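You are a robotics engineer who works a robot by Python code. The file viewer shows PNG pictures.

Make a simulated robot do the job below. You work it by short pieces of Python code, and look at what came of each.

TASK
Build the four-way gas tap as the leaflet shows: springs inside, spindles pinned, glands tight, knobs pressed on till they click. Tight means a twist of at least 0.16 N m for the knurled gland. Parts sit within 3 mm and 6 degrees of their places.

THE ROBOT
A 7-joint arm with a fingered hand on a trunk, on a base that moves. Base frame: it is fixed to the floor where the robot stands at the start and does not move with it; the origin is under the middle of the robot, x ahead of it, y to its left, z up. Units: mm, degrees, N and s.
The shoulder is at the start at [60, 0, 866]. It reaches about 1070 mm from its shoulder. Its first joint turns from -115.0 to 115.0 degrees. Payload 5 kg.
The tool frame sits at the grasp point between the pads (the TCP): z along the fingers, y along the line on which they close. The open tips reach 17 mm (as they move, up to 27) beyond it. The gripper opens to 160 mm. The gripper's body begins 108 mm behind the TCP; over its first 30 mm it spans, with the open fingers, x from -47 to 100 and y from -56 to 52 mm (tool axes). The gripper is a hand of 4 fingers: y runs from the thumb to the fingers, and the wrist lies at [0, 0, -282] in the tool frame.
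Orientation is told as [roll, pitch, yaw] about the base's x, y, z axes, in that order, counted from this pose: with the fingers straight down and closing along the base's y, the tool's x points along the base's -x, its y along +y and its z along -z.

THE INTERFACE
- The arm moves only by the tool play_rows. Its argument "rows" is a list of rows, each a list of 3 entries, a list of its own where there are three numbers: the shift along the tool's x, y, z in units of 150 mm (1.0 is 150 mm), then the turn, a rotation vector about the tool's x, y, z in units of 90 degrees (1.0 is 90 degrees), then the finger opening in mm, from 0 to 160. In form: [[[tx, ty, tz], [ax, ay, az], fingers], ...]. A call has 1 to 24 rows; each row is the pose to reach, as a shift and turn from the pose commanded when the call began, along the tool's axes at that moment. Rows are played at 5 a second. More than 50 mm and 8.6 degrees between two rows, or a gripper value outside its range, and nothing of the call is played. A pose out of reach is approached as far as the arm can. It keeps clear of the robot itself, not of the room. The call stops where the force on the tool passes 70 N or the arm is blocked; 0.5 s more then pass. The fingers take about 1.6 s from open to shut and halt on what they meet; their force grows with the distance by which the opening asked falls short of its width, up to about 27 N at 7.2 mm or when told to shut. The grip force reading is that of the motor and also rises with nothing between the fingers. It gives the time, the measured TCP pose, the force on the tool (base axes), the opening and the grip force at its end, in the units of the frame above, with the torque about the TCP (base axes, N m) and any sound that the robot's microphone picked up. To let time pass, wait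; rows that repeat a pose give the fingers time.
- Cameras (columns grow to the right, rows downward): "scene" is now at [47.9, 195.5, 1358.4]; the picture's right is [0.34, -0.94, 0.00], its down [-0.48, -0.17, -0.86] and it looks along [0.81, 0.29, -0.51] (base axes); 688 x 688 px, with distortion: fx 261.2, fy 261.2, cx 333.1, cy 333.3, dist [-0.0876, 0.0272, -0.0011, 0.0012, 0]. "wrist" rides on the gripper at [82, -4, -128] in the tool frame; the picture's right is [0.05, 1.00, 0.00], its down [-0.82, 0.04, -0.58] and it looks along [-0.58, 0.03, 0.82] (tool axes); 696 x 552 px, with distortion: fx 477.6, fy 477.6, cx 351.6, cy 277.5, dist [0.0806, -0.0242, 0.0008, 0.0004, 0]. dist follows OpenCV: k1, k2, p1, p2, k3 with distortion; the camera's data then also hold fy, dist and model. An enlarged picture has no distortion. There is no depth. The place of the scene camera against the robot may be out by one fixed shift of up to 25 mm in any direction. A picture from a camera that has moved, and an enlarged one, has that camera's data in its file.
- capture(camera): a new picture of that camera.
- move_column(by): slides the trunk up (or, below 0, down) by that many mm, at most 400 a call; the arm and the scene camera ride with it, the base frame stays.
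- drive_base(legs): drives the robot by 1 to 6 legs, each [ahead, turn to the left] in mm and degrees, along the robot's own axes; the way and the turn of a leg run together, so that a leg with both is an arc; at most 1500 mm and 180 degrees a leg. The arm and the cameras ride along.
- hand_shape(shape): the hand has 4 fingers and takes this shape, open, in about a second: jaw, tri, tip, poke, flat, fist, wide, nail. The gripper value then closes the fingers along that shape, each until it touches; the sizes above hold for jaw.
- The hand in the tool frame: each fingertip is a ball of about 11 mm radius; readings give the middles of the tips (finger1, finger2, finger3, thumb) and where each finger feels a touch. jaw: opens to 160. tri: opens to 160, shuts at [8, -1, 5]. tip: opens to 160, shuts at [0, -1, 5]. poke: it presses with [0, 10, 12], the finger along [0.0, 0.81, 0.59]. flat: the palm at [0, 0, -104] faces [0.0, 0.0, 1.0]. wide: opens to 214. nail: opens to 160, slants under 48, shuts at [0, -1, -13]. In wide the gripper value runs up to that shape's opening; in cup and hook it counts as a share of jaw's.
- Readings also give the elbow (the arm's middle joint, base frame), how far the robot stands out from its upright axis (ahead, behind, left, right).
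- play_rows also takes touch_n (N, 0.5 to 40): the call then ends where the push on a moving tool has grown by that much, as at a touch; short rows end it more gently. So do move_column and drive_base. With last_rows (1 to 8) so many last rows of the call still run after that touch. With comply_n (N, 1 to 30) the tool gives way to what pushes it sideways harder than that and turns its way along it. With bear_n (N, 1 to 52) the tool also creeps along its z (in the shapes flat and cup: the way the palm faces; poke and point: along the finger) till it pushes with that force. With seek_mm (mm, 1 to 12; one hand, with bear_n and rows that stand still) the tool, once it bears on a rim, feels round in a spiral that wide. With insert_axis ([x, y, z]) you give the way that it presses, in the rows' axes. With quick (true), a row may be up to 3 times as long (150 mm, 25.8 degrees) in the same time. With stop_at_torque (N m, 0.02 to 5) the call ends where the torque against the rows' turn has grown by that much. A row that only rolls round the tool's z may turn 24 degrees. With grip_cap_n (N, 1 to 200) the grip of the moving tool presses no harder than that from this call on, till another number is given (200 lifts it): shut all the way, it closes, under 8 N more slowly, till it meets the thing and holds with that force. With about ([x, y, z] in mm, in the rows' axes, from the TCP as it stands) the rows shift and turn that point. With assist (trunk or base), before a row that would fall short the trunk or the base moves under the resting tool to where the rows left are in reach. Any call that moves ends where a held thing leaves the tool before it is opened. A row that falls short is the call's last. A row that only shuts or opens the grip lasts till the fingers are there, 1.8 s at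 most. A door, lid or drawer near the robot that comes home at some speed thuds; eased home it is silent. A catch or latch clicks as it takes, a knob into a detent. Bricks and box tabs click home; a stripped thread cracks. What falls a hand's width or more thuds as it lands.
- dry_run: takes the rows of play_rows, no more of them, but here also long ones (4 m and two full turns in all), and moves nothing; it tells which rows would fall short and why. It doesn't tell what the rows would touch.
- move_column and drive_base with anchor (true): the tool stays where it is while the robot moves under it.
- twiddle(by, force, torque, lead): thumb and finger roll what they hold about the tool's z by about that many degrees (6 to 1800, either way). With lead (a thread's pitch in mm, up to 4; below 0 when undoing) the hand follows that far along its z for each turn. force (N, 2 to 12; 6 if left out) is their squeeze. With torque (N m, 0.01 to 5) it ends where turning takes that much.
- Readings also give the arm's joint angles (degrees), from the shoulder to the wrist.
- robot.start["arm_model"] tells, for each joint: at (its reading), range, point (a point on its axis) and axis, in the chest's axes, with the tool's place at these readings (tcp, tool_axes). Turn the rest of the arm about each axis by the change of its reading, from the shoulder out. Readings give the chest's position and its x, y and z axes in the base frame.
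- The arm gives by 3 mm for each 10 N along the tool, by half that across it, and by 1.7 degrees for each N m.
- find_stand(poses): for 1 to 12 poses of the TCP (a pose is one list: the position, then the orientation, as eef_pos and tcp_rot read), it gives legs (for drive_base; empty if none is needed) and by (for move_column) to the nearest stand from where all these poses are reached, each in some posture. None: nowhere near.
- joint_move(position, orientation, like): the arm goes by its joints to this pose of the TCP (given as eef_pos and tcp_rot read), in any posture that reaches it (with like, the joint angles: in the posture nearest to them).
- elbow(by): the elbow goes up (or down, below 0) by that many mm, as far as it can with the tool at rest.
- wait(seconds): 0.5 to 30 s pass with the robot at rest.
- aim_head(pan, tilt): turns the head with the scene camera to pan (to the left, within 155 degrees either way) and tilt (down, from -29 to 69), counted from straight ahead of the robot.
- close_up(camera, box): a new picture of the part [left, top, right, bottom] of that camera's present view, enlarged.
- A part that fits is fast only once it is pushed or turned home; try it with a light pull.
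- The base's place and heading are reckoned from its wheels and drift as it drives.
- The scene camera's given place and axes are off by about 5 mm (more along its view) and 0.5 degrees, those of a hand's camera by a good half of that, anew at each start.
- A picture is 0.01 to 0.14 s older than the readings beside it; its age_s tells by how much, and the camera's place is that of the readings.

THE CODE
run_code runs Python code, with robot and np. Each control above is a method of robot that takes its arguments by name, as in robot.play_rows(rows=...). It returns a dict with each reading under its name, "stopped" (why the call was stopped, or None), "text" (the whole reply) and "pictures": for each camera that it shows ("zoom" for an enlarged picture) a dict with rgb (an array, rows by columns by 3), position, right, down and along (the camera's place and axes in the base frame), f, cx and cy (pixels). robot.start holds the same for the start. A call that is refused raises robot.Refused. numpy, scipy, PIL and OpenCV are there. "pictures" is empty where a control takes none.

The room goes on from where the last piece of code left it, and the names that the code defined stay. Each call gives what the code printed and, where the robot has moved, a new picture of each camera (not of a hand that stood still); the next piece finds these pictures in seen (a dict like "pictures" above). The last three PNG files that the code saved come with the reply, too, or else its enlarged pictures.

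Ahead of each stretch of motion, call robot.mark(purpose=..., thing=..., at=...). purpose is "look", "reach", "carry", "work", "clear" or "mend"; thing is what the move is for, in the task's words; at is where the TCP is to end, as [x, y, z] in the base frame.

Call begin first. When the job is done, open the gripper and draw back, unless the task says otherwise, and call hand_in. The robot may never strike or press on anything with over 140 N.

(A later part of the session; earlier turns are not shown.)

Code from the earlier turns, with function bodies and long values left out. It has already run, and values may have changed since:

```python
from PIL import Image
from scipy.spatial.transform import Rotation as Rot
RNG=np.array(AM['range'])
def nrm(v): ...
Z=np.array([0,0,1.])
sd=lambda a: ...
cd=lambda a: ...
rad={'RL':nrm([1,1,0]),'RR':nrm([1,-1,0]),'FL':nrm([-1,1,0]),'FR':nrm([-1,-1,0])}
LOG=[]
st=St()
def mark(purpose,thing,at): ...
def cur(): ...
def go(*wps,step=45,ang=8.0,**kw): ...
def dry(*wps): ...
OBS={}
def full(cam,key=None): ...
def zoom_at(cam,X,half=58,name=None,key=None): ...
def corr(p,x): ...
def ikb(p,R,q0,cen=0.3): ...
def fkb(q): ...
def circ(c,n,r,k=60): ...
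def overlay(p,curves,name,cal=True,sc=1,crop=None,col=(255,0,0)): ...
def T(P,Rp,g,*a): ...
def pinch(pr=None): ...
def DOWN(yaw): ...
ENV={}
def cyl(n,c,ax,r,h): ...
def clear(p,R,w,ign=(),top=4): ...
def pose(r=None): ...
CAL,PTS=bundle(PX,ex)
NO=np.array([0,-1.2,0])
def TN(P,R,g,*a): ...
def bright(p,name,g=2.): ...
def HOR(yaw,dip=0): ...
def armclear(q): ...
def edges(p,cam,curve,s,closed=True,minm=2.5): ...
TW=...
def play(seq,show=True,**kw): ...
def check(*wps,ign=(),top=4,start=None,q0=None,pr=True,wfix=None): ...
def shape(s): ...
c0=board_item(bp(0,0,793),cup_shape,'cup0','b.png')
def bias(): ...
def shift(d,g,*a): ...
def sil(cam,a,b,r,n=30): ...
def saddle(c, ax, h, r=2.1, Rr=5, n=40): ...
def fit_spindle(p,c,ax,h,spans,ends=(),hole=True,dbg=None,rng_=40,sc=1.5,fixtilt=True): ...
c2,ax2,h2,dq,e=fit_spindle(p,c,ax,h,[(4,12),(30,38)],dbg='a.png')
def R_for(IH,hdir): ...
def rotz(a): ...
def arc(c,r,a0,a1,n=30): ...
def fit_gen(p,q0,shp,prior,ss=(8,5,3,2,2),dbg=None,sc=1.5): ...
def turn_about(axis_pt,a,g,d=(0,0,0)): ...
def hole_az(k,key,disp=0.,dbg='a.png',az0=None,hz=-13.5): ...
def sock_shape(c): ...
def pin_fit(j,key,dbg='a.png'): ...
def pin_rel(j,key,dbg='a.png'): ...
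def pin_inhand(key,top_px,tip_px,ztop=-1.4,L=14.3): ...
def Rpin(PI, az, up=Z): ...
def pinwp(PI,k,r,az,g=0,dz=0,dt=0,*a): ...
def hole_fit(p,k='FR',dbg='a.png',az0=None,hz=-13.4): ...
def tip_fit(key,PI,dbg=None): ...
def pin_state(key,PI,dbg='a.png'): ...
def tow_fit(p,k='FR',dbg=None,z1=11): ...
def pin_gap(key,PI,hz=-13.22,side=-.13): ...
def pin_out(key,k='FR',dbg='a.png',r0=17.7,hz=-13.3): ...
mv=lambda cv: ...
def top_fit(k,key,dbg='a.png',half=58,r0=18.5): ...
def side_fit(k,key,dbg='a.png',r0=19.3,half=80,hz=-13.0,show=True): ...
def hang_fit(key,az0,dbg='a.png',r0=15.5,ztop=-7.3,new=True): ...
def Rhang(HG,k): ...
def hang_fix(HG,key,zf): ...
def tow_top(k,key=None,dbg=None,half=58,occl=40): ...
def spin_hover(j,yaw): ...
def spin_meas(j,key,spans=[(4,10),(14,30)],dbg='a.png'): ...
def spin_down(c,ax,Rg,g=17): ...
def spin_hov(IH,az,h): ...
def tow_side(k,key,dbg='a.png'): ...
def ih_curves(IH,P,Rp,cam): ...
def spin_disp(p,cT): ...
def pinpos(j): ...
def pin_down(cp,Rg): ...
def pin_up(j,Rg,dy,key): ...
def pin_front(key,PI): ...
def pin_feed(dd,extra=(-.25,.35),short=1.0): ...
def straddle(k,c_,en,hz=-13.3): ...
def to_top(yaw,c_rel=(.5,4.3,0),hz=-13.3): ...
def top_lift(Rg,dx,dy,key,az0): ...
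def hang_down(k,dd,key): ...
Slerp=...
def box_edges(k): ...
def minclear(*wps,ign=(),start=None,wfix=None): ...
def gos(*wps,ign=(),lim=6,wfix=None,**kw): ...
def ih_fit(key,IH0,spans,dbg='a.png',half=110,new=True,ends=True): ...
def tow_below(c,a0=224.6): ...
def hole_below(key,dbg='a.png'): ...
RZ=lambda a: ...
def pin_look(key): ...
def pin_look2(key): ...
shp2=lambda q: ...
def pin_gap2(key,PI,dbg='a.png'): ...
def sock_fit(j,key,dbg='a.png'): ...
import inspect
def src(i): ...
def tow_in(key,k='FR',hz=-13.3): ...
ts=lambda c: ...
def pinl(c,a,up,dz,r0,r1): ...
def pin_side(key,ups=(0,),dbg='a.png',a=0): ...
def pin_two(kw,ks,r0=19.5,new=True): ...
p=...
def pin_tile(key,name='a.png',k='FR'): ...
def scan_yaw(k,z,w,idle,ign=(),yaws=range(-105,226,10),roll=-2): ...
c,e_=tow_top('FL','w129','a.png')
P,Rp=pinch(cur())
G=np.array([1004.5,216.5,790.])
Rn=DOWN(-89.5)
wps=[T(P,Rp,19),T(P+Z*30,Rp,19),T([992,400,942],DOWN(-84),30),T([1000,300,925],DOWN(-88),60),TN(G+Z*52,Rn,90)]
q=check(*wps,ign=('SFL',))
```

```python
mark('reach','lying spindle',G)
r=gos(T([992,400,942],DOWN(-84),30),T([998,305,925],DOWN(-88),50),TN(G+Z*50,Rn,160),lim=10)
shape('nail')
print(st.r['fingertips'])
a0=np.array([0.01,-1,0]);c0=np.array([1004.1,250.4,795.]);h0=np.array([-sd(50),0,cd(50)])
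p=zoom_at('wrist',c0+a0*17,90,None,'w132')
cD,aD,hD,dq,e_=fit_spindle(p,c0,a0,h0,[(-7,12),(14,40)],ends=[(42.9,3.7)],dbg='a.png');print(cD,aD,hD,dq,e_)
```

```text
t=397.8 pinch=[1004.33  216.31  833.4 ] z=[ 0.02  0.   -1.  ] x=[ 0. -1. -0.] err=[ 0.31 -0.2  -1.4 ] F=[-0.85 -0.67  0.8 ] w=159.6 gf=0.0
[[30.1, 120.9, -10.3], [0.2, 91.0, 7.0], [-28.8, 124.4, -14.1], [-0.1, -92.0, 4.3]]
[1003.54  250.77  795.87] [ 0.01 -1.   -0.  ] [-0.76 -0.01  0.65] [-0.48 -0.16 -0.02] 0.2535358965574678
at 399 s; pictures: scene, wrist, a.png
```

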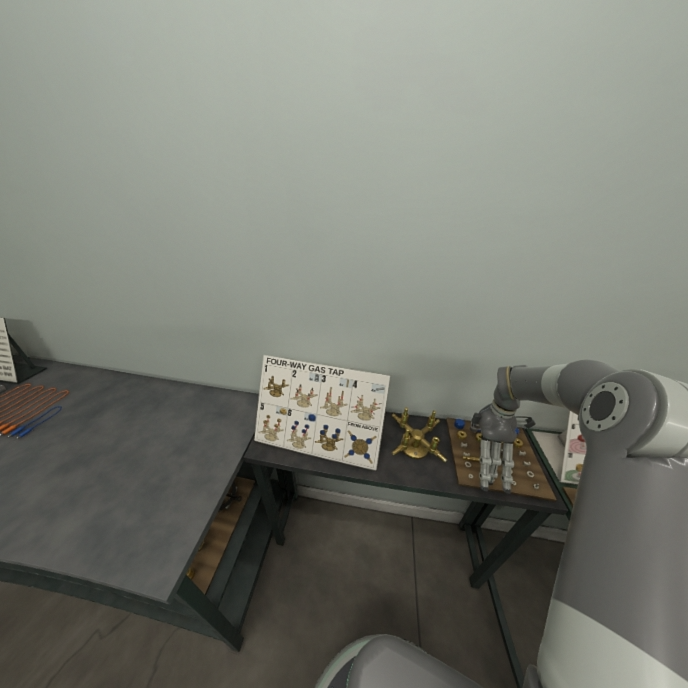

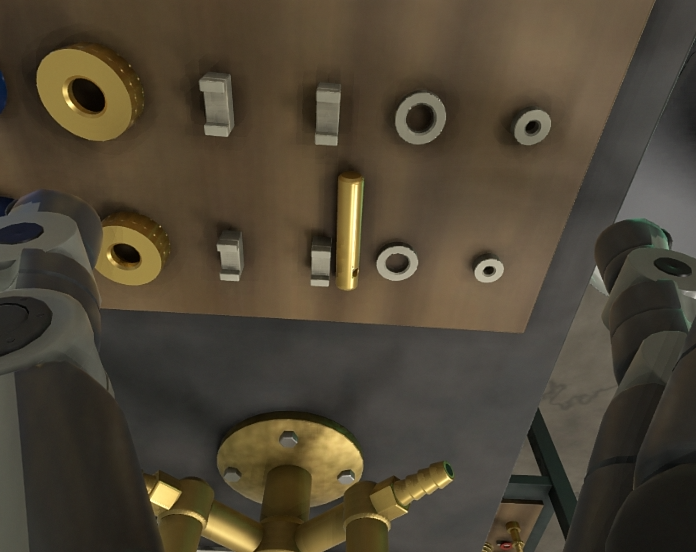

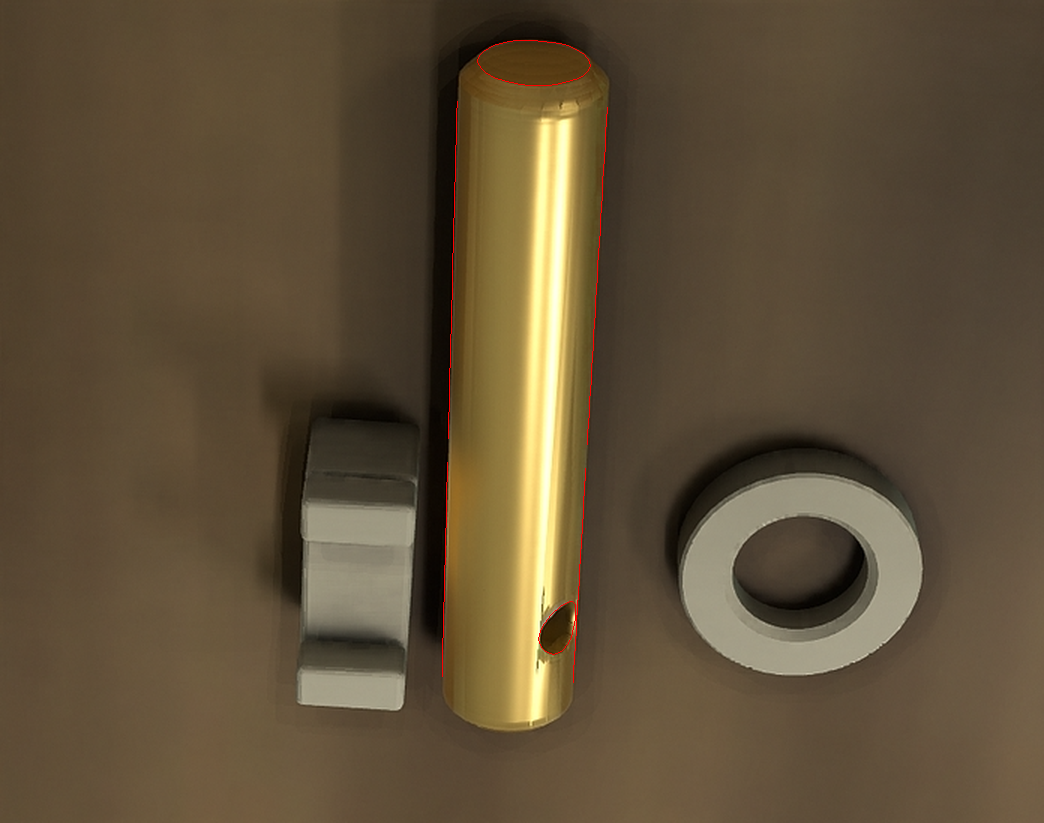

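```python
NO2=np.array([0,-2.1,0]);Rn=DOWN(np.degrees(np.arctan2(aD[1],aD[0])))
G=cD+aD*34.5;G[2]=790.6
b=bias();print('bias',b)
TN2=lambda P,g,*a:(np.array(P,float)-Rn@NO2,Rn,g)+a
check(TN2(G+Z*22,20),TN2(G+Z*4,20),wfix=20,top=5)
r=go(TN2(G-b*[1,1,0]+Z*22,20,4.2),TN2(G-b*[1,1,0]+Z*6,20,6))
p=zoom_at('wrist',cD+aD*22,100,None,'w133')
c1,a1,h1,dq,e_=fit_spindle(p,cD,aD,hD,[(-7,12),(14,22)],ends=[(42.9,3.7)],dbg='a.png');p0,R0=pose();print('grasp point in tool',R0.T@(c1+a1*34.5-p0),'axis',R0.T@a1,e_,st.r['fingertips'])
```

```text
bias [ 0.18 -1.02 -1.43]
clear [(3.9, 'crB0', 'thumb', 6), (5.1, 'board', 'finger', 6), (6.0, 'crB1', 'thumb', 6), (7.8, 'fallen', 'thumb', 6), (10.2, 'crA0', 'thumb', 6)] of 6 | arm (123.1, 'wall') q [ 18.  45.  14.  90. -28.  55. 158.] margin 14 ikerr 0.0
t=401.1 pinch=[1002.94  217.03  790.58] z=[ 0.02  0.   -1.  ] x=[ 0.01 -1.   -0.  ] err=[ 0.69 -0.26 -0.82] F=[ 0.42 -0.66  0.8 ] w=25.6 gf=2.6
grasp point in tool [ 0.5  -1.96 -0.32] axis [ 1.   -0.01 -0.  ] 0.23659753377358256 [[30.2, 120.3, -9.6], [0.0, 20.8, -12.7], [-28.8, 124.4, -14.1], [0.4, -29.4, -14.4]]
at 401 s; pictures: scene, wrist, a.png
```

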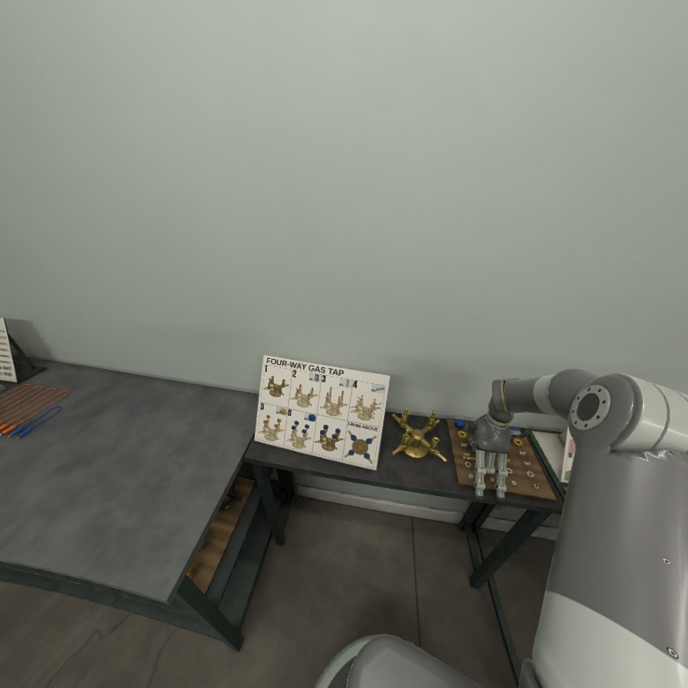

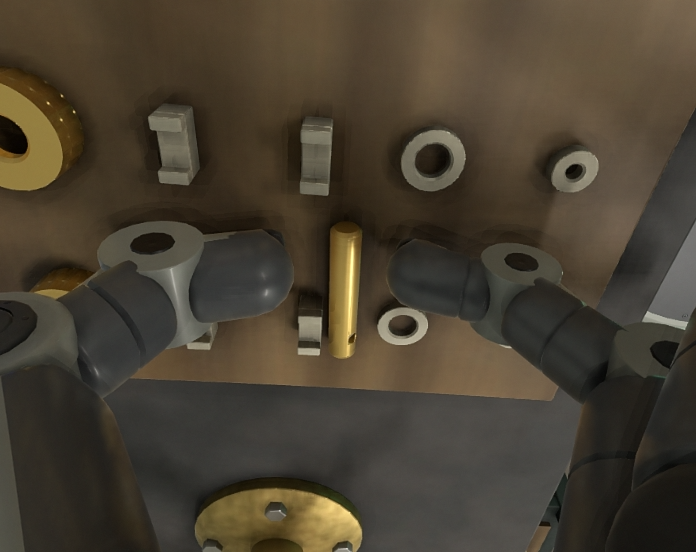

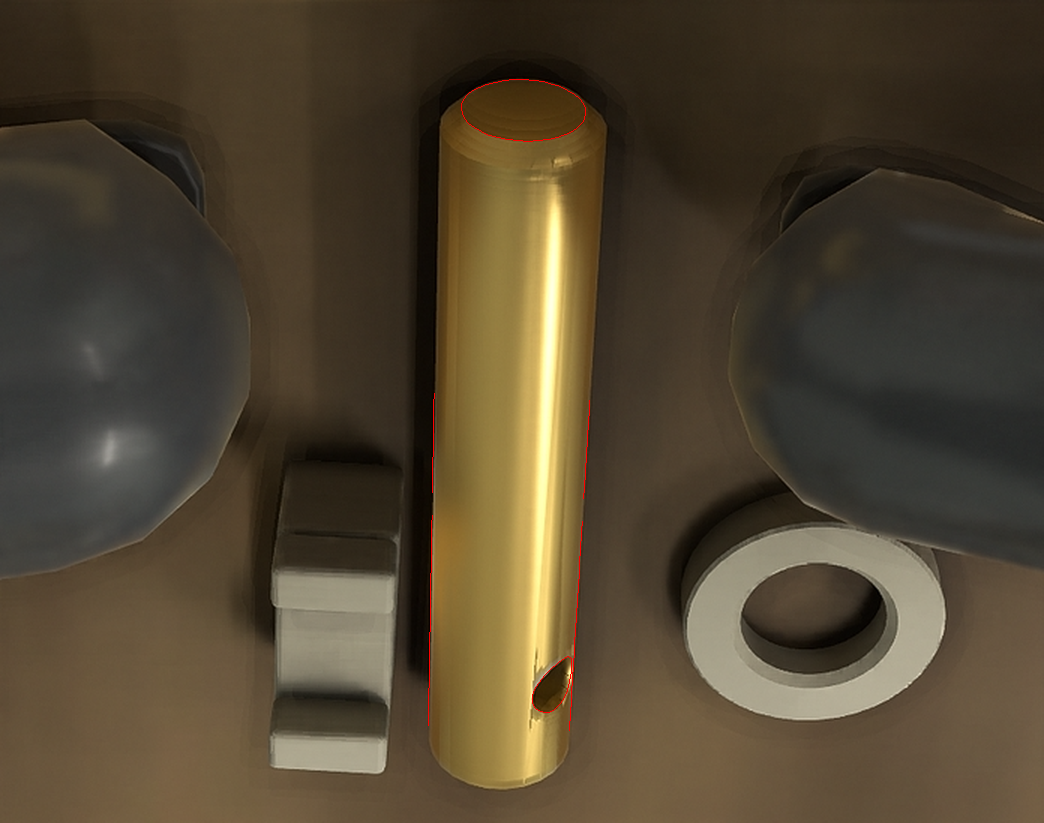

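```python
p=full('wrist','w134');Image.fromarray(np.clip(p['rgb']*1.5,0,255).astype(np.uint8)).resize((1392,1104),Image.LANCZOS).save('a.png')
pz=zoom_at('scene',G+Z*5,40,None,'s134');bright(pz,'b.png',1.5)
print(st.r['text'][:500])
```

```text
clock: 401.1
eef_pos: [887.7, 515.0, 795.8]
tcp_rot: [-0.1, 0.1, 108.1]
force: [0.6, -0.5, 0.8]
moment: [0.02, -0.02, 0.0]
grip_width: 25.6
finger_force: 2.6
shape: nail
fingertips: [[30.2, 120.3, -9.6], [0.0, 20.8, -12.7], [-28.8, 124.4, -14.1], [0.4, -29.4, -14.4]]
joint angles: [17.4, 44.7, 13.7, 89.8, -27.7, 54.9, 157.7]
elbow: [577.6, 468.5, 1318.0]
joints allow a turn about the tool's z of: [100.0, -350.0]
trunk travel left (down, up): [-678.0, 312.0]
robot x, y, heading: [220.7, 492.1, 8.
at 401 s; pictures: a.png, b.png
```

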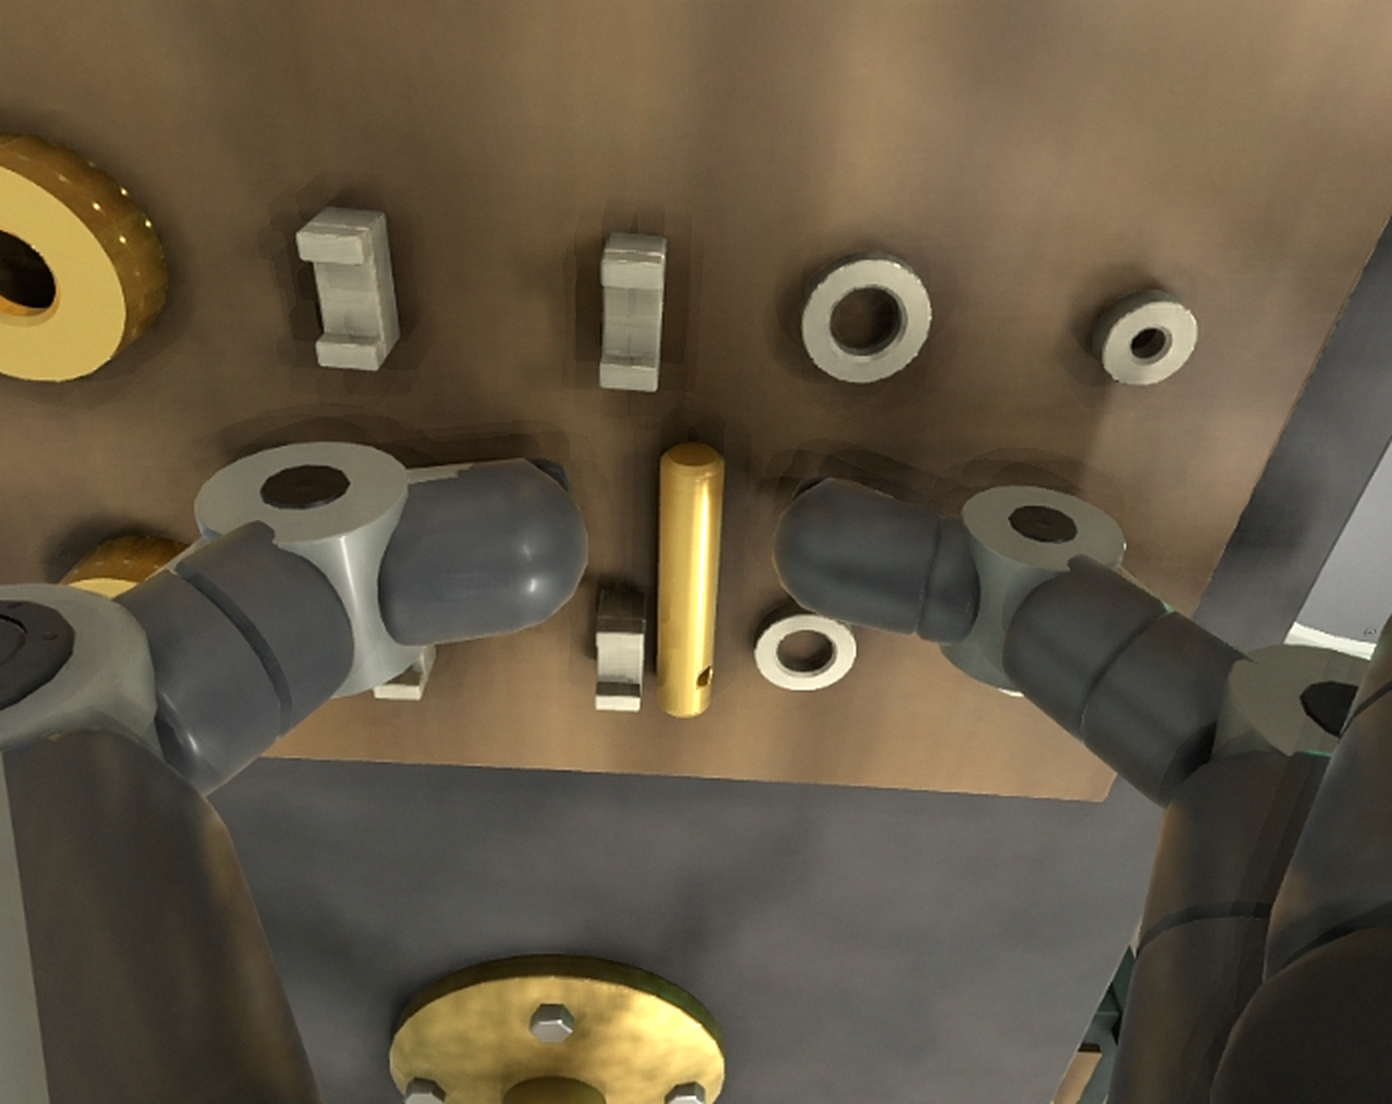

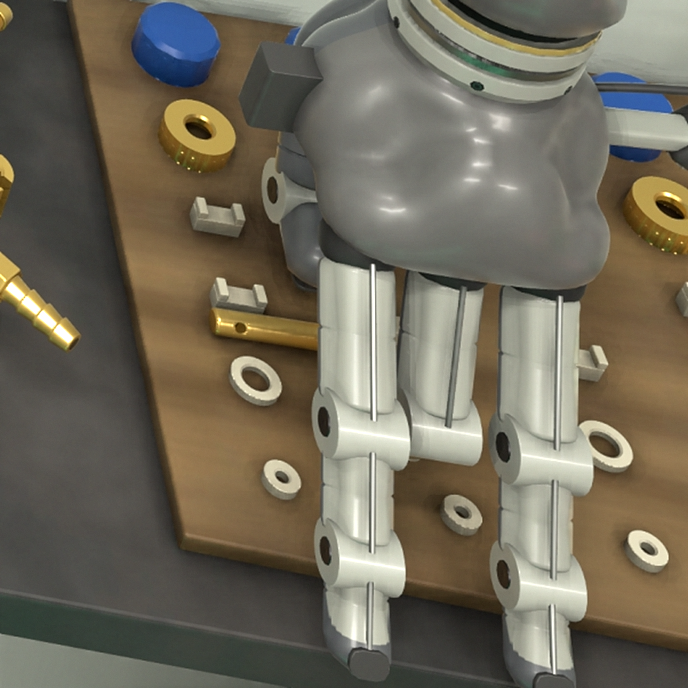

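```python
r=go(shift(-Z*3.5,15,2),shift(-Z*8.5,15,1.0),touch_n=3)
print(st.r['fingertips'])
p=zoom_at('wrist',cD+aD*22,100,None,'w135')
c1,a1,h1,dq,e_=fit_spindle(p,cD,aD,hD,[(-7,12),(14,22)],ends=[(42.9,3.7)],dbg='a.png');p0,R0=pose();print('grasp point in tool',R0.T@(c1+a1*34.5-p0),'axis',R0.T@a1,e_)
```

```text
t=402.8 pinch=[1003.74  214.85  782.97] z=[ 0.02 -0.   -1.  ] x=[ 0. -1.  0.] err=[ 1.47 -2.42  0.07] F=[0.44 0.38 2.8 ] w=15.3 gf=0.0
   | touch: [-, [0.4, 17.9, -0.5], -, [-0.5, -20.3, -0.1]]
[[30.0, 124.5, -15.4], [-0.3, 17.8, -12.5], [-30.4, 123.0, -12.8], [-0.3, -21.8, -13.8]]
grasp point in tool [ 0.17 -2.15 -6.96] axis [ 1.   -0.01  0.  ] 0.250235881058079
at 403 s; pictures: scene, wrist, a.png
```

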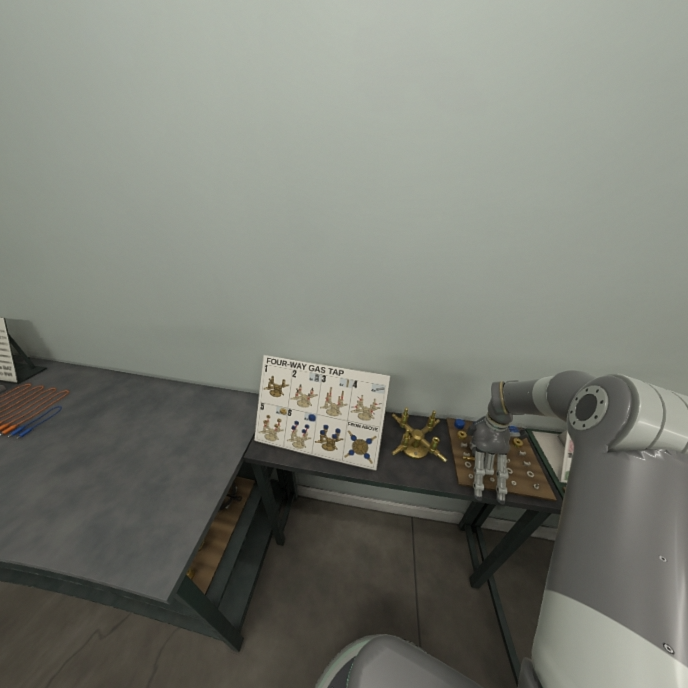

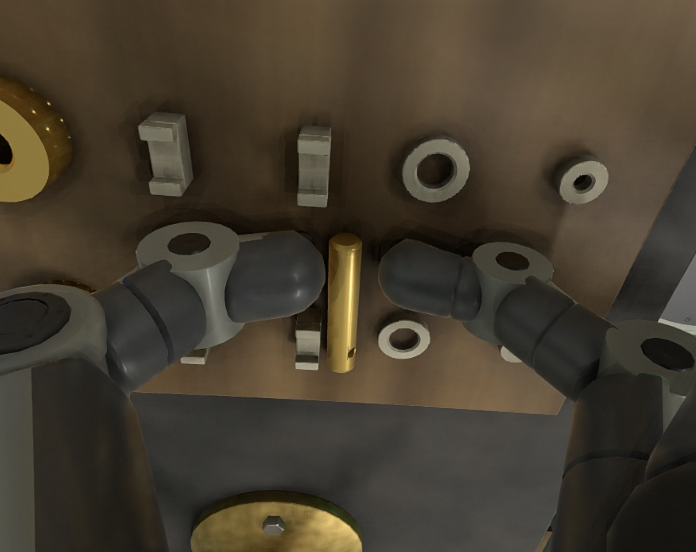

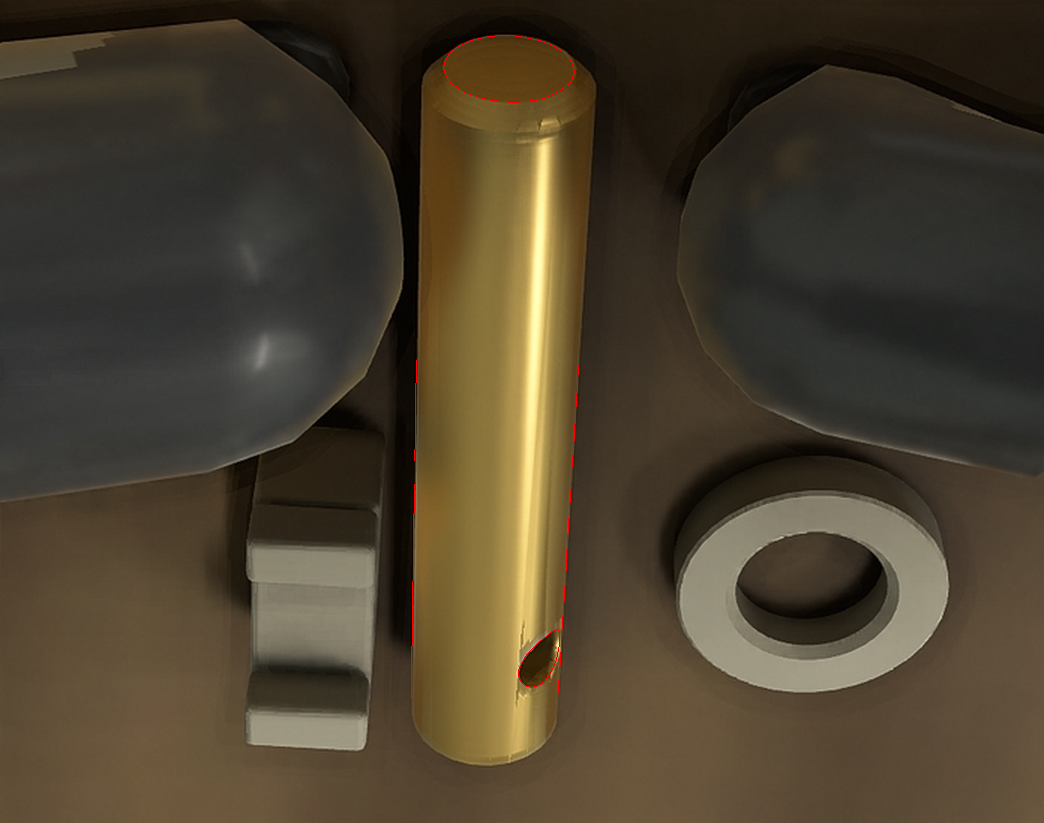

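```python
p0,R0=cur()
play([(p0,R0,0)],grip_cap_n=6,bear_n=3)
print(st.r['fingertips'])
p=zoom_at('wrist',cD+aD*22,100,None,'w136');bright(p,'b.png',1.5)
mark('carry','spindle',cur()[0]+Z*32)
r=go(shift(Z*32+np.array([-1.5,0,0]),0,8))
print(st.r['fingertips'])
p0,R0=pose();p=zoom_at('wrist',p0+R0@np.array([-14,-2,-5]),100,None,'w137');bright(p,'a.png',1.5)
```

```text
t=403.4 pinch=[1004.05  214.76  783.25] z=[ 0.02 -0.   -1.  ] x=[ 0. -1.  0.] err=[ 1.78 -2.52  0.34] F=[-0.29  0.41  5.5 ] w=4.4 gf=5.1
   | touch: [-, [-0.5, 8.6, -3.9], -, [-0.3, -12.5, -3.9]]
[[30.0, 124.5, -15.4], [-0.2, 12.0, -10.7], [-31.0, 120.9, -10.9], [-0.2, -16.7, -13.2]]
t=404.9 pinch=[1001.22  216.65  815.07] z=[ 0.02 -0.   -1.  ] x=[ 0. -1.  0.] err=[ 0.45 -0.62 -0.51] F=[ 0.06 -0.13 -0.1 ] w=1.8 gf=6.1
   | touch: [-, [-0.8, 3.1, -4.0], -, [-1.8, -4.8, -4.1]]
[[30.5, 95.0, 4.1], [0.1, 11.1, -12.1], [-29.9, 100.0, 1.7], [0.4, -13.7, -13.2]]
at 405 s; pictures: scene, wrist, b.png, a.png
```

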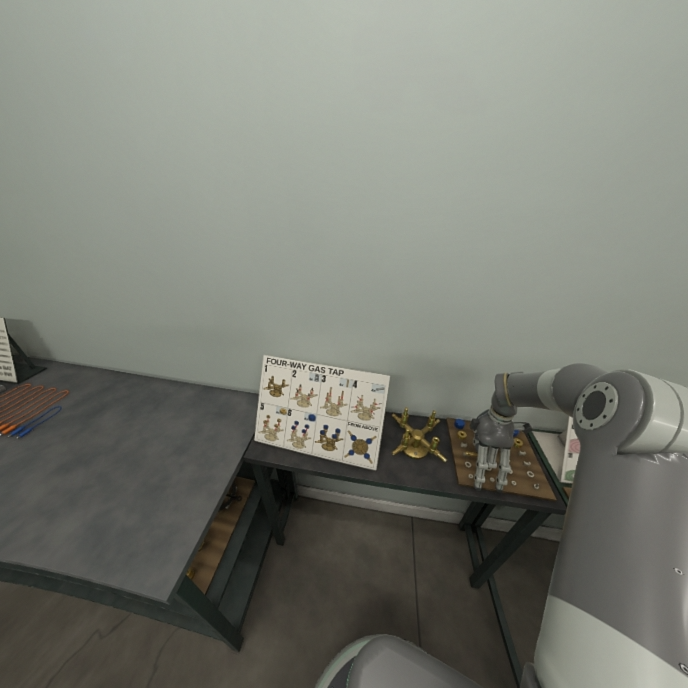

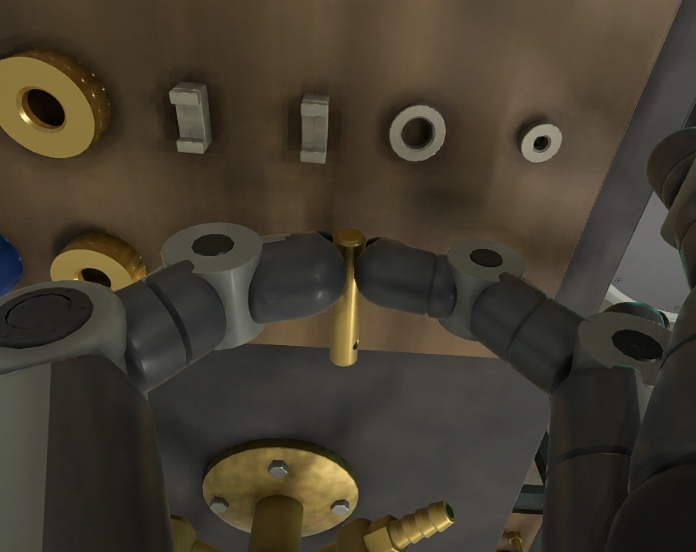

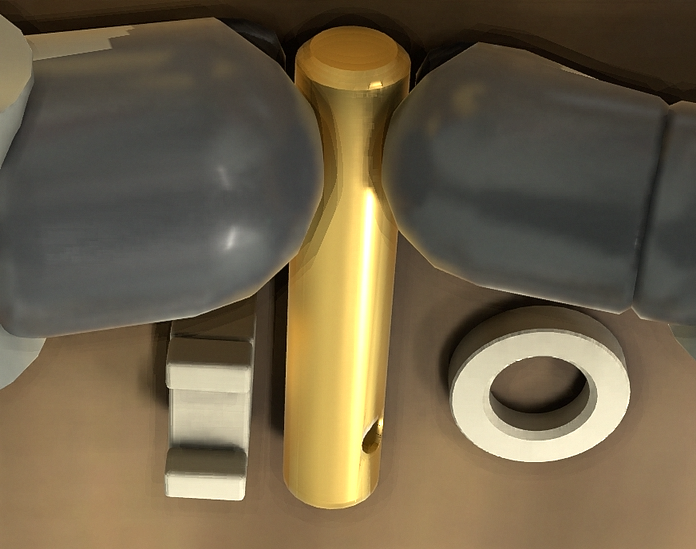

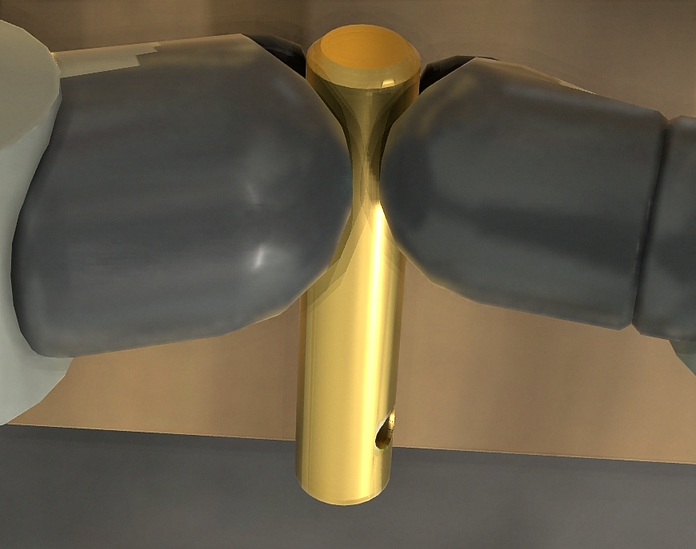

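```python
def nail_fit(key,IH0,dbg='a.png',new=True,spans=((-7,16),),foot=True):
    if new:
        P,Rp=pinch();zoom_at('wrist',P+Rp@(IH0[0]+17*IH0[1]),100,None,key)
    p=OBS[key];cam=corr(p,CAL);P,Rp=pinch(p['tcp']);c0,a0,h0=[np.array(x,float) for x in IH0];e0=np.cross(a0,h0)
    y0=np.array([0,1.,0]);z0=np.cross(a0,y0)
    def geo(q):
        Rq_=Rot.from_rotvec(np.radians(q[4]*y0+q[5]*z0)).as_matrix()@Rot.from_rotvec(np.radians(q[3]*a0)).as_matrix();m=c0+a0*34.5
        return m+q[:3]+Rq_@(c0-m),Rq_@a0,Rq_@h0
    def shp(q):
        c,a,h=geo(q);c=P+Rp@c;a=Rp@a;h=Rp@h;cv=[]
        for s0,s1 in spans: cv+=sil(cam,c+a*s0,c+a*s1,5)
        vd=nrm(cam['position']-c);x=nrm(vd-a*(vd@a));y=np.cross(a,x);A=np.linspace(-75,75,30);A=np.outer(cd(A),x)+np.outer(sd(A),y)
        cv+=[circ(c+a*42.9,a,3.7,40),c+a*41.7+5*A]+sil(cam,c+a*39,c+a*41.5,5,8)
        if foot: cv+=[c-a*8.2+5*A]
        sdl=saddle(c,a,h);nn=sdl-c-np.outer((sdl-c)@a,a);vis=(nn@vd)>.6
        i0=np.argmin(vis);idx=np.roll(np.arange(len(sdl)),-i0);idx=idx[VIS[idx]] if 0 else None
        return cv+[sdl[8:33] if HS>0 else np.r_[sdl[28:],sdl[1:13]]]
    best=None
    for dz in(0,2,4):
      for ty in (-6,0,6):
        q,e=fit_gen(p,[0,0,dz,0,ty,0],shp,[.05,.05,.05,.03,.03,.05],ss=(10,6,3,2,2))
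        E=[edges(p,cam,cv,1.2,minm=2) for cv in shp(q)];n=sum(ok.sum() for _,_,ok in E)
        if best is None or n-e*50>best[0]: best=(n-e*50,q,e)
    n,q,e=best;overlay(p,shp(q),dbg,sc=1.5);o=geo(q)
    print('in hand: hole',o[0],'axis',o[1]*100,'hole dir',o[2]*100,'at pinch',o[0]+o[1]*34.5,'e',round(e,2),round(n));return o
HS=1
IH0=(np.array([-34.5,-0.5,-10.]),np.array([1.,0,0]),np.array([0,sd(57),-cd(57)]))
P,Rp=pinch();sdl=saddle(*IH0);print(sdl[[0,10,20,30]])
```

```text
[[-32.4    3.69 -12.72]
 [-34.58   4.45 -10.71]
 [-36.59   3.6  -12.86]
 [-34.25   2.18 -14.22]]
at 405 s; pictures: none, as the robot has not moved
```

```python
s_=inspect.getsource(nail_fit).replace("return cv+[sdl[8:33] if HS>0 else np.r_[sdl[28:],sdl[1:13]]]","return cv+[sdl[19:40]]")
exec(s_)
IHD=nail_fit('w137',IH0,new=False)
print(np.degrees(np.arctan2(IHD[2][1],-IHD[2][2])))
```

```text
in hand: hole [-33.94  -0.44  -9.42] axis [100.    -0.07  -0.95] hole dir [ -0.4   87.2  -48.95] at pinch [ 0.56 -0.47 -9.75] e 0.26 160
60.689802284833554
at 405 s; pictures: a.png
```

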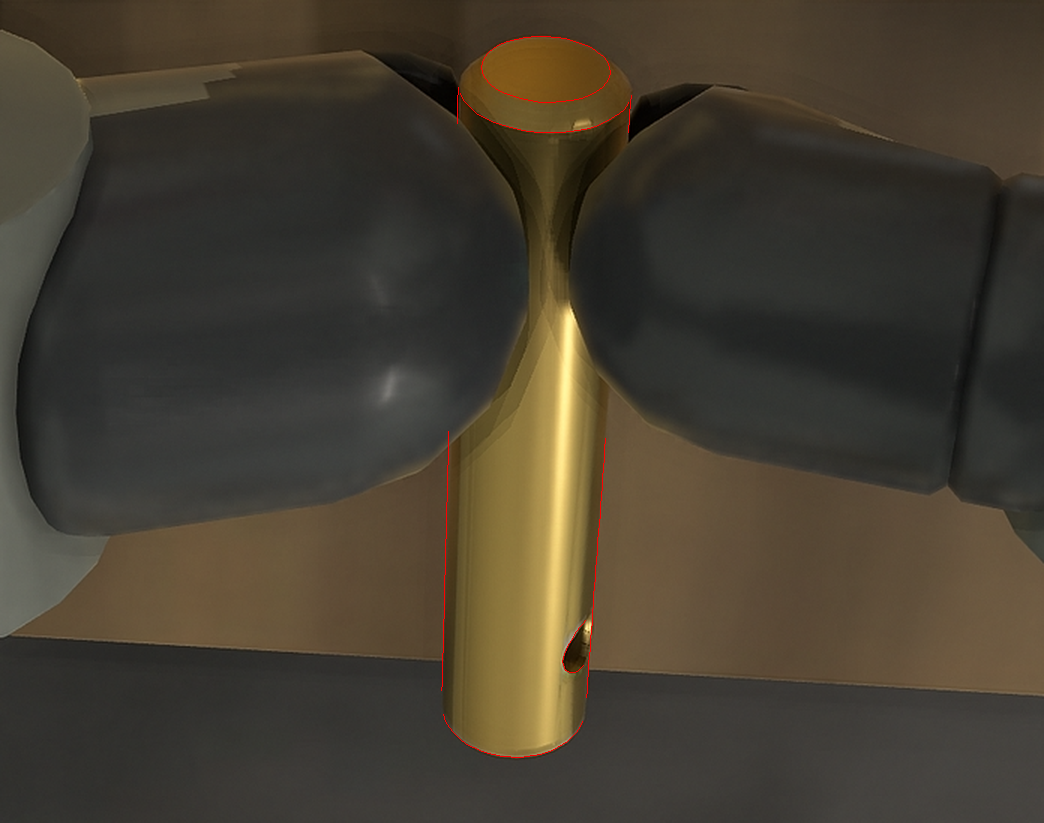

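```python
ENV.pop('fallen',None);st.idle=95
for az in (225,235,245):
    Rf=R_for(IHD,[cd(az),sd(az),0]);print(az,'heading',np.degrees(np.arctan2(Rf[1,2],Rf[0,2])))
    P,Rp=pinch(cur());sl=Slerp([0,1],Rot.from_matrix([Rp,Rf]))
    w2=[T([998,222,860],sl(.12).as_matrix(),0),T([985,270,925],sl(.55).as_matrix(),0),T([985,335,945],sl(.92).as_matrix(),0),spin_hov(IHD,az,12)]
    q=check(*w2,wfix=2,top=5);q=check(spin_hov(IHD,az,-22.4),start=w2[-1][:2],q0=q,wfix=2,top=6)
    check(spin_hov(IHD,az,-22.4),start=spin_hov(IHD,az,-21)[:2],q0=q,wfix=16,top=4)
Rf=R_for(IHD,[cd(225),sd(225),0]);sl=Slerp([0,1],Rot.from_matrix([Rp,Rf]))
w2=[T([998,222,860],sl(.12).as_matrix(),0),T([985,270,925],sl(.55).as_matrix(),0),T([985,335,945],sl(.92).as_matrix(),0),spin_hov(IHD,225,12)]
dry(*w2,spin_hov(IHD,225,-22.4))
```

```text
225 heading -15.68861964507332
clear [(17.7, 'SFL', 'thumb', 39), (19.2, 'board', 'f3in', 0), (25.1, 'table', 'f3in', 0), (27.7, 'sock1', 'f1in', 0), (29.3, 'sock0', 'f3in', 0)] of 39 | arm (132.2, 'wall') q [-87.  85. -64. 141.  49. -60. 171.] margin 0 ikerr 0.0
clear [(9.1, 'towFR', 'thumb', 4), (10.6, 'SFL', 'thumb', 4), (10.8, 'towFL', 'thumb', 4), (24.7, 'pinFL', 'thumb', 4), (31.0, 'nozFR', 'f3in', 4), (40.1, 'towbFL', 'thumb', 4)] of 4 | arm (160.1, 'table') q [-87.  89. -61. 139.  54. -60. 172.] margin 0 ikerr 0.0
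clear [(7.3, 'SFL', 'thumb', 0), (8.1, 'towFL', 'thumb', 0), (11.8, 'towFR', 'thumb', 0), (22.0, 'pinFL', 'thumb', 0)] of 0 | arm (155.9, 'table') q [-87.  90. -60. 139.  55. -60. 172.] margin 0 ikerr 0.0
235 heading -5.6886196450733335
clear [(19.0, 'board', 'f3in', 0), (24.9, 'table', 'f3in', 0), (27.4, 'sock1', 'f1in', 0), (28.3, 'SFL', 'thumb', 42), (29.3, 'sock0', 'f3in', 0)] of 42 | arm (132.9, 'wall') q [-71.  72. -57. 143.  52. -91. 172.] margin 0 ikerr 0.0
clear [(9.1, 'towFR', 'thumb', 4), (21.7, 'towFL', 'thumb', 4), (23.1, 'SFL', 'thumb', 4), (31.4, 'nozFR', 'f3in', 4), (34.2, 'pinFL', 'thumb', 4), (45.1, 'towbFR', 'thumb', 4)] of 4 | arm (167.7, 'table') q [-69.  74. -53. 142.  56. -94. 172.] margin 0 ikerr 0.0
clear [(11.8, 'towFR', 'thumb', 0), (19.3, 'towFL', 'thumb', 0), (20.5, 'SFL', 'thumb', 0), (31.4, 'nozFR', 'f3in', 0)] of 0 | arm (163.6, 'table') q [-69.  75. -52. 141.  57. -94. 172.] margin 0 ikerr 0.0
245 heading 4.311380354926704
clear [(18.8, 'board', 'f3in', 0), (24.7, 'table', 'f3in', 0), (27.2, 'sock1', 'f1in', 0), (29.2, 'sock0', 'f3in', 0), (30.1, 'crA0', 'thumb', 0)] of 43 | arm (133.7, 'wall') q [ -54.   60.  -51.  144.   45. -114.  172.] margin 0 ikerr 0.4
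clear [(9.1, 'towFR', 'thumb', 4), (32.7, 'nozFR', 'f3in', 4), (33.5, 'towFL', 'thumb', 4), (34.0, 'SFL', 'thumb', 3), (45.0, 'pinFL', 'thumb', 4), (45.1, 'towbFR', 'thumb', 4)] of 4 | arm (168.7, 'table') q [ -50.   64.  -45.  141.   51. -120.  172.] margin 0 ikerr 0.0
clear [(11.8, 'towFR', 'thumb', 0), (27.7, 'towFL', 'thumb', 0), (28.8, 'SFL', 'thumb', 0), (32.7, 'nozFR', 'f3in', 0)] of 0 | arm (164.6, 'table') q [ -49.   64.  -43.  141.   52. -121.  172.] margin 0 ikerr 0.0
every row is in reach
fingertips at the last pose, as now bent (base frame): [[840.0, 557.0, 933.0], [822.0, 641.0, 904.0], [837.0, 552.0, 873.0], [820.0, 666.0, 904.0]]
at 405 s; pictures: scene, wrist
```

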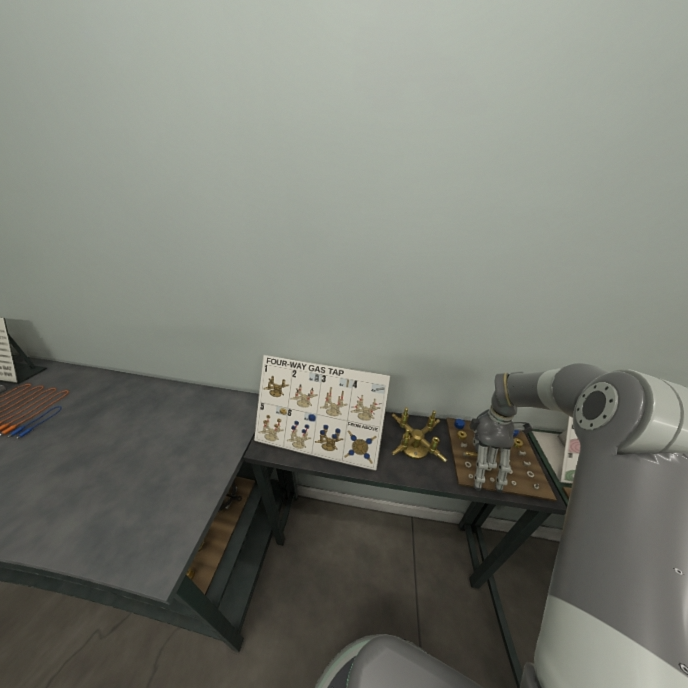

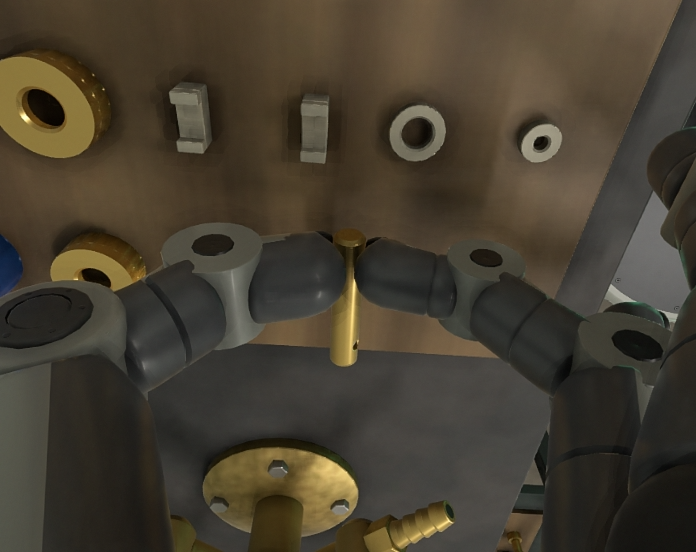

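```python
for l in LOG:
    if abs(l['clock']-333.9)<.2: print(l['joint angles'],l['elbow'])
print(RNG.T)
Rf=R_for(IHD,[cd(225),sd(225),0])
for wp in ([T([998,222,860],DOWN(-75),0),T([990,265,915],HOR(-30,78),0),T([985,320,945],HOR(-10,45),0),T([985,355,945],HOR(-12,15),0)],
           [T([998,222,860],DOWN(-70),0),T([990,255,905],HOR(-5,85),0),T([985,300,945],HOR(20,50),0),T([985,345,945],HOR(10,15),0)]):
    q=np.array(st.r['joint angles'],float);s0=cur()
    for w in wp+[spin_hov(IHD,225,12),spin_hov(IHD,225,-22.4)]:
        q=check(w,start=s0,q0=q,wfix=2,top=2);s0=w[:2]
    print()
```

```text
[86.5, 93.0, 70.7, 127.3, -0.6, 4.3, -18.3] [398.5, 131.8, 1033.1]
[[-112.  -18. -147.    2. -164. -164. -172.]
 [ 112.  155.  147.  147.  164.  164.  172.]]
clear [(20.9, 'board', 'f1in', 0), (28.1, 'table', 'f3in', 0)] of 5 | arm (124.5, 'wall') q [ 18.  40.  16.  89. -30.  62. 146.] margin 19 ikerr 0.0
clear [(61.7, 'towFR', 'thumb', 15), (61.8, 'board', 'f1in', 0)] of 15 | arm (126.8, 'wall') q [ 22.  26.  26. 104. -38.  51. 115.] margin 33 ikerr 0.0
clear [(53.1, 'towFR', 'thumb', 6), (75.3, 'SRR', 'thumb', 0)] of 12 | arm (198.5, 'wall') q [  66.   42.   84.  134. -126.   51.  172.] margin 0 ikerr 0.0
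clear [(45.1, 'SFL', 'thumb', 10), (51.4, 'towFR', 'thumb', 9)] of 10 | arm (251.1, 'SFL') q [  57.   60.   76.  147. -164.   94.  172.] margin 0 ikerr 160.1
clear [(17.7, 'SFL', 'thumb', 4), (38.3, 'towFL', 'thumb', 4)] of 4 | arm (240.8, 'table') q [  39.   48.   59.  147. -164.  110.  172.] margin 0 ikerr 279.9
clear [(9.1, 'towFR', 'thumb', 4), (10.6, 'SFL', 'thumb', 4)] of 4 | arm (225.0, 'table') q [  28.   47.   49.  147. -164.  116.  172.] margin 0 ikerr 321.5

clear [(19.7, 'board', 'f1in', 0), (27.0, 'table', 'f3in', 0)] of 6 | arm (124.0, 'wall') q [ 20.  39.  18.  89. -32.  64. 136.] margin 19 ikerr 0.0
clear [(60.4, 'board', 'f1in', 0), (62.0, 'sock1', 'f1in', 0)] of 21 | arm (125.4, 'wall') q [ 29.  32.  33.  97. -39.  60.  82.] margin 38 ikerr 0.0
clear [(61.1, 'towFR', 'thumb', 3), (82.7, 'nozFR', 'thumb', 0)] of 14 | arm (172.6, 'wall') q [ 63.  26.  61. 123. -16.  17.  60.] margin 24 ikerr 0.0
clear [(51.1, 'towFR', 'thumb', 12), (70.6, 'SFL', 'thumb', 12)] of 12 | arm (243.8, 'table') q [ 68.  50.  62. 145.  -2. -58.  65.] margin 2 ikerr 0.0
clear [(17.7, 'SFL', 'thumb', 9), (38.3, 'towFL', 'thumb', 9)] of 9 | arm (178.3, 'table') q [  48.   83.   63.  141.   34. -127.   68.] margin 0 ikerr 0.0
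clear [(9.1, 'towFR', 'thumb', 4), (10.6, 'SFL', 'thumb', 4)] of 4 | arm (160.1, 'table') q [  46.   85.   59.  139.   31. -128.   70.] margin 6 ikerr 0.0
at 405 s; pictures: none, as the robot has not moved
```

```python
wp=[T([998,222,860],DOWN(-70),0),T([990,255,905],HOR(-5,85),0),T([985,300,945],HOR(20,50),0),T([985,345,945],HOR(10,15),0)]
dry(*wp,spin_hov(IHD,225,12),spin_hov(IHD,225,-22.4))
q0=np.array([86.5,93,70.7,127.3,-.6,4.3,-18.3])
for az in range(280,220,-5):
    w=spin_hov(IHD,az,-22.4);q0,e_=ikb(w[0],w[1],q0,cen=0);print(az-240.7,q0.round(),round(e_,1))
```

```text
every row is in reach
fingertips at the last pose, as now bent (base frame): [[840.0, 557.0, 933.0], [822.0, 641.0, 904.0], [837.0, 552.0, 873.0], [820.0, 666.0, 904.0]]
39.30000000000001 [ 87. 107.  74. 124.  -5.   9. -23.] 0.0
34.30000000000001 [ 89. 110.  73. 128.  -3.   0. -22.] 0.0
29.30000000000001 [ 90. 113.  73. 131.  -3.  -8. -22.] 0.0
24.30000000000001 [ 91. 116.  72. 134.  -2. -17. -21.] 0.0
19.30000000000001 [ 91. 120.  71. 136.  -2. -26. -20.] 0.0
14.300000000000011 [ 91. 124.  70. 138.  -3. -34. -20.] 0.0
9.300000000000011 [ 91. 129.  69. 140.  -4. -43. -19.] 0.0
4.300000000000011 [ 90. 134.  68. 141.  -6. -51. -19.] 0.0
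-0.6999999999999886 [ 89. 139.  67. 141.  -8. -58. -19.] 0.0
-5.699999999999989 [ 88. 144.  66. 141. -12. -64. -19.] 0.0
-10.699999999999989 [ 86. 149.  66. 140. -15. -70. -19.] 0.0
-15.699999999999989 [ 84. 154.  66. 139. -20. -75. -19.] 0.0
at 405 s; pictures: scene, wrist
```

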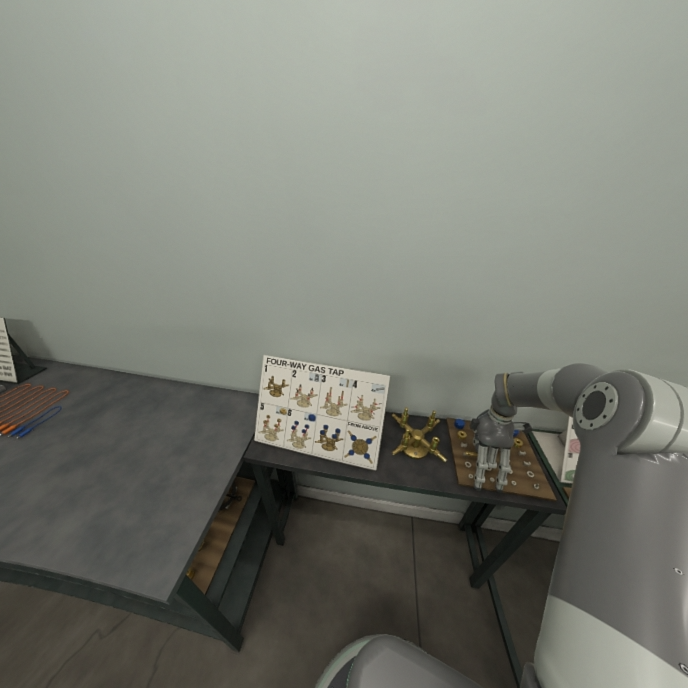

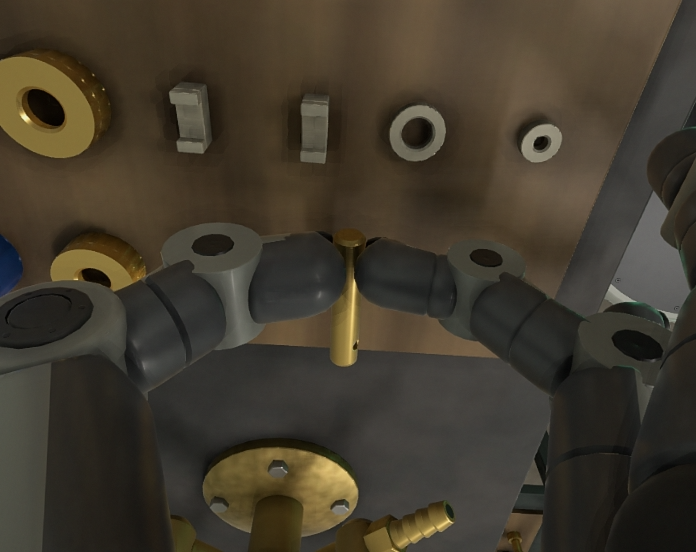

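```python
w=spin_hov(IHD,225,-22.4)
for q0 in ([84,154,66,139,-20,-75,-19],[75,130,68,139,0,-90,10],[60,105,65,139,20,-110,45],[46,85,59,139,31,-128,70],[20,60,30,139,20,-140,110]):
    q,e_=ikb(w[0],w[1],np.array(q0,float),cen=0);p_,R_,pts,ax=fkb(q);print(q.round(),round(e_,1),'elbow',pts[3].round(),'wrist',pts[5].round(),armclear(q))
for k in('green','leg','greenboard','greenrest','mop'): print(k,ENV[k][1],ENV[k][3])
```

```text
[ 84. 155.  66. 139. -20. -75. -19.] 0.0 elbow [448. 239. 713.] wrist [722. 445. 908.] (155.9, 'table')
[ 68. 131.  70. 139.  -9. -95.   9.] 0.0 elbow [516. 125. 804.] wrist [722. 445. 908.] (66.1, 'green')
[  56.  104.   65.  139.   12. -117.   44.] 0.0 elbow [610.  70. 962.] wrist [722. 445. 908.] (124.1, 'greenboard')
[  46.   85.   58.  139.   30. -129.   70.] 0.0 elbow [ 669.   93. 1079.] wrist [722. 445. 908.] (155.9, 'table')
[  29.   65.   44.  139.   51. -134.  101.] 0.0 elbow [ 721.  190. 1209.] wrist [722. 445. 908.] (155.9, 'table')
green [ 850. -410.  758.] [330. 400.  26.]
leg [910.  15. 400.] [ 22.  22. 370.]
greenboard [ 748. -424.  787.] [208. 400.   5.]
greenrest [ 720. -480.  800.] [200. 330.  25.]
mop [1042.64 -235.5   913.  ] [152.46 212.     1.5 ]
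at 405 s; pictures: none, as the robot has not moved
```

```python
mark('carry','spindle',spin_hov(IHD,225,-22)[0])
r=go(*wp,spin_hov(IHD,225,12))
print(r['joint angles'],r['elbow'])
IHD2=nail_fit('w138',IHD,dbg='b.png')
print(np.degrees(np.arctan2(IHD2[2][1],-IHD2[2][2])))
```

```text
t=411.5 pinch=[999.44 362.94 937.72] z=[ 0.96 -0.28 -0.01] x=[ 0.01 -0.01  1.  ] err=[ 1.89 -0.63 -1.72] F=[ 0.03  0.1  -0.7 ] w=1.3 gf=6.3
   | touch: [-, [0.3, 3.1, -4.4], -, [-0.5, -5.3, -3.9]]
[45.4, 79.8, 61.9, 140.8, 37.5, -129.2, 73.1] [609.1, 299.7, 1122.2]
in hand: hole [-33.99  -0.91  -9.1 ] axis [99.99  0.93  0.5 ] hole dir [ -0.62  89.97 -43.64] at pinch [ 0.51 -0.59 -8.92] e 0.25 144
64.1246264846564
at 411 s; pictures: scene, wrist, b.png
```

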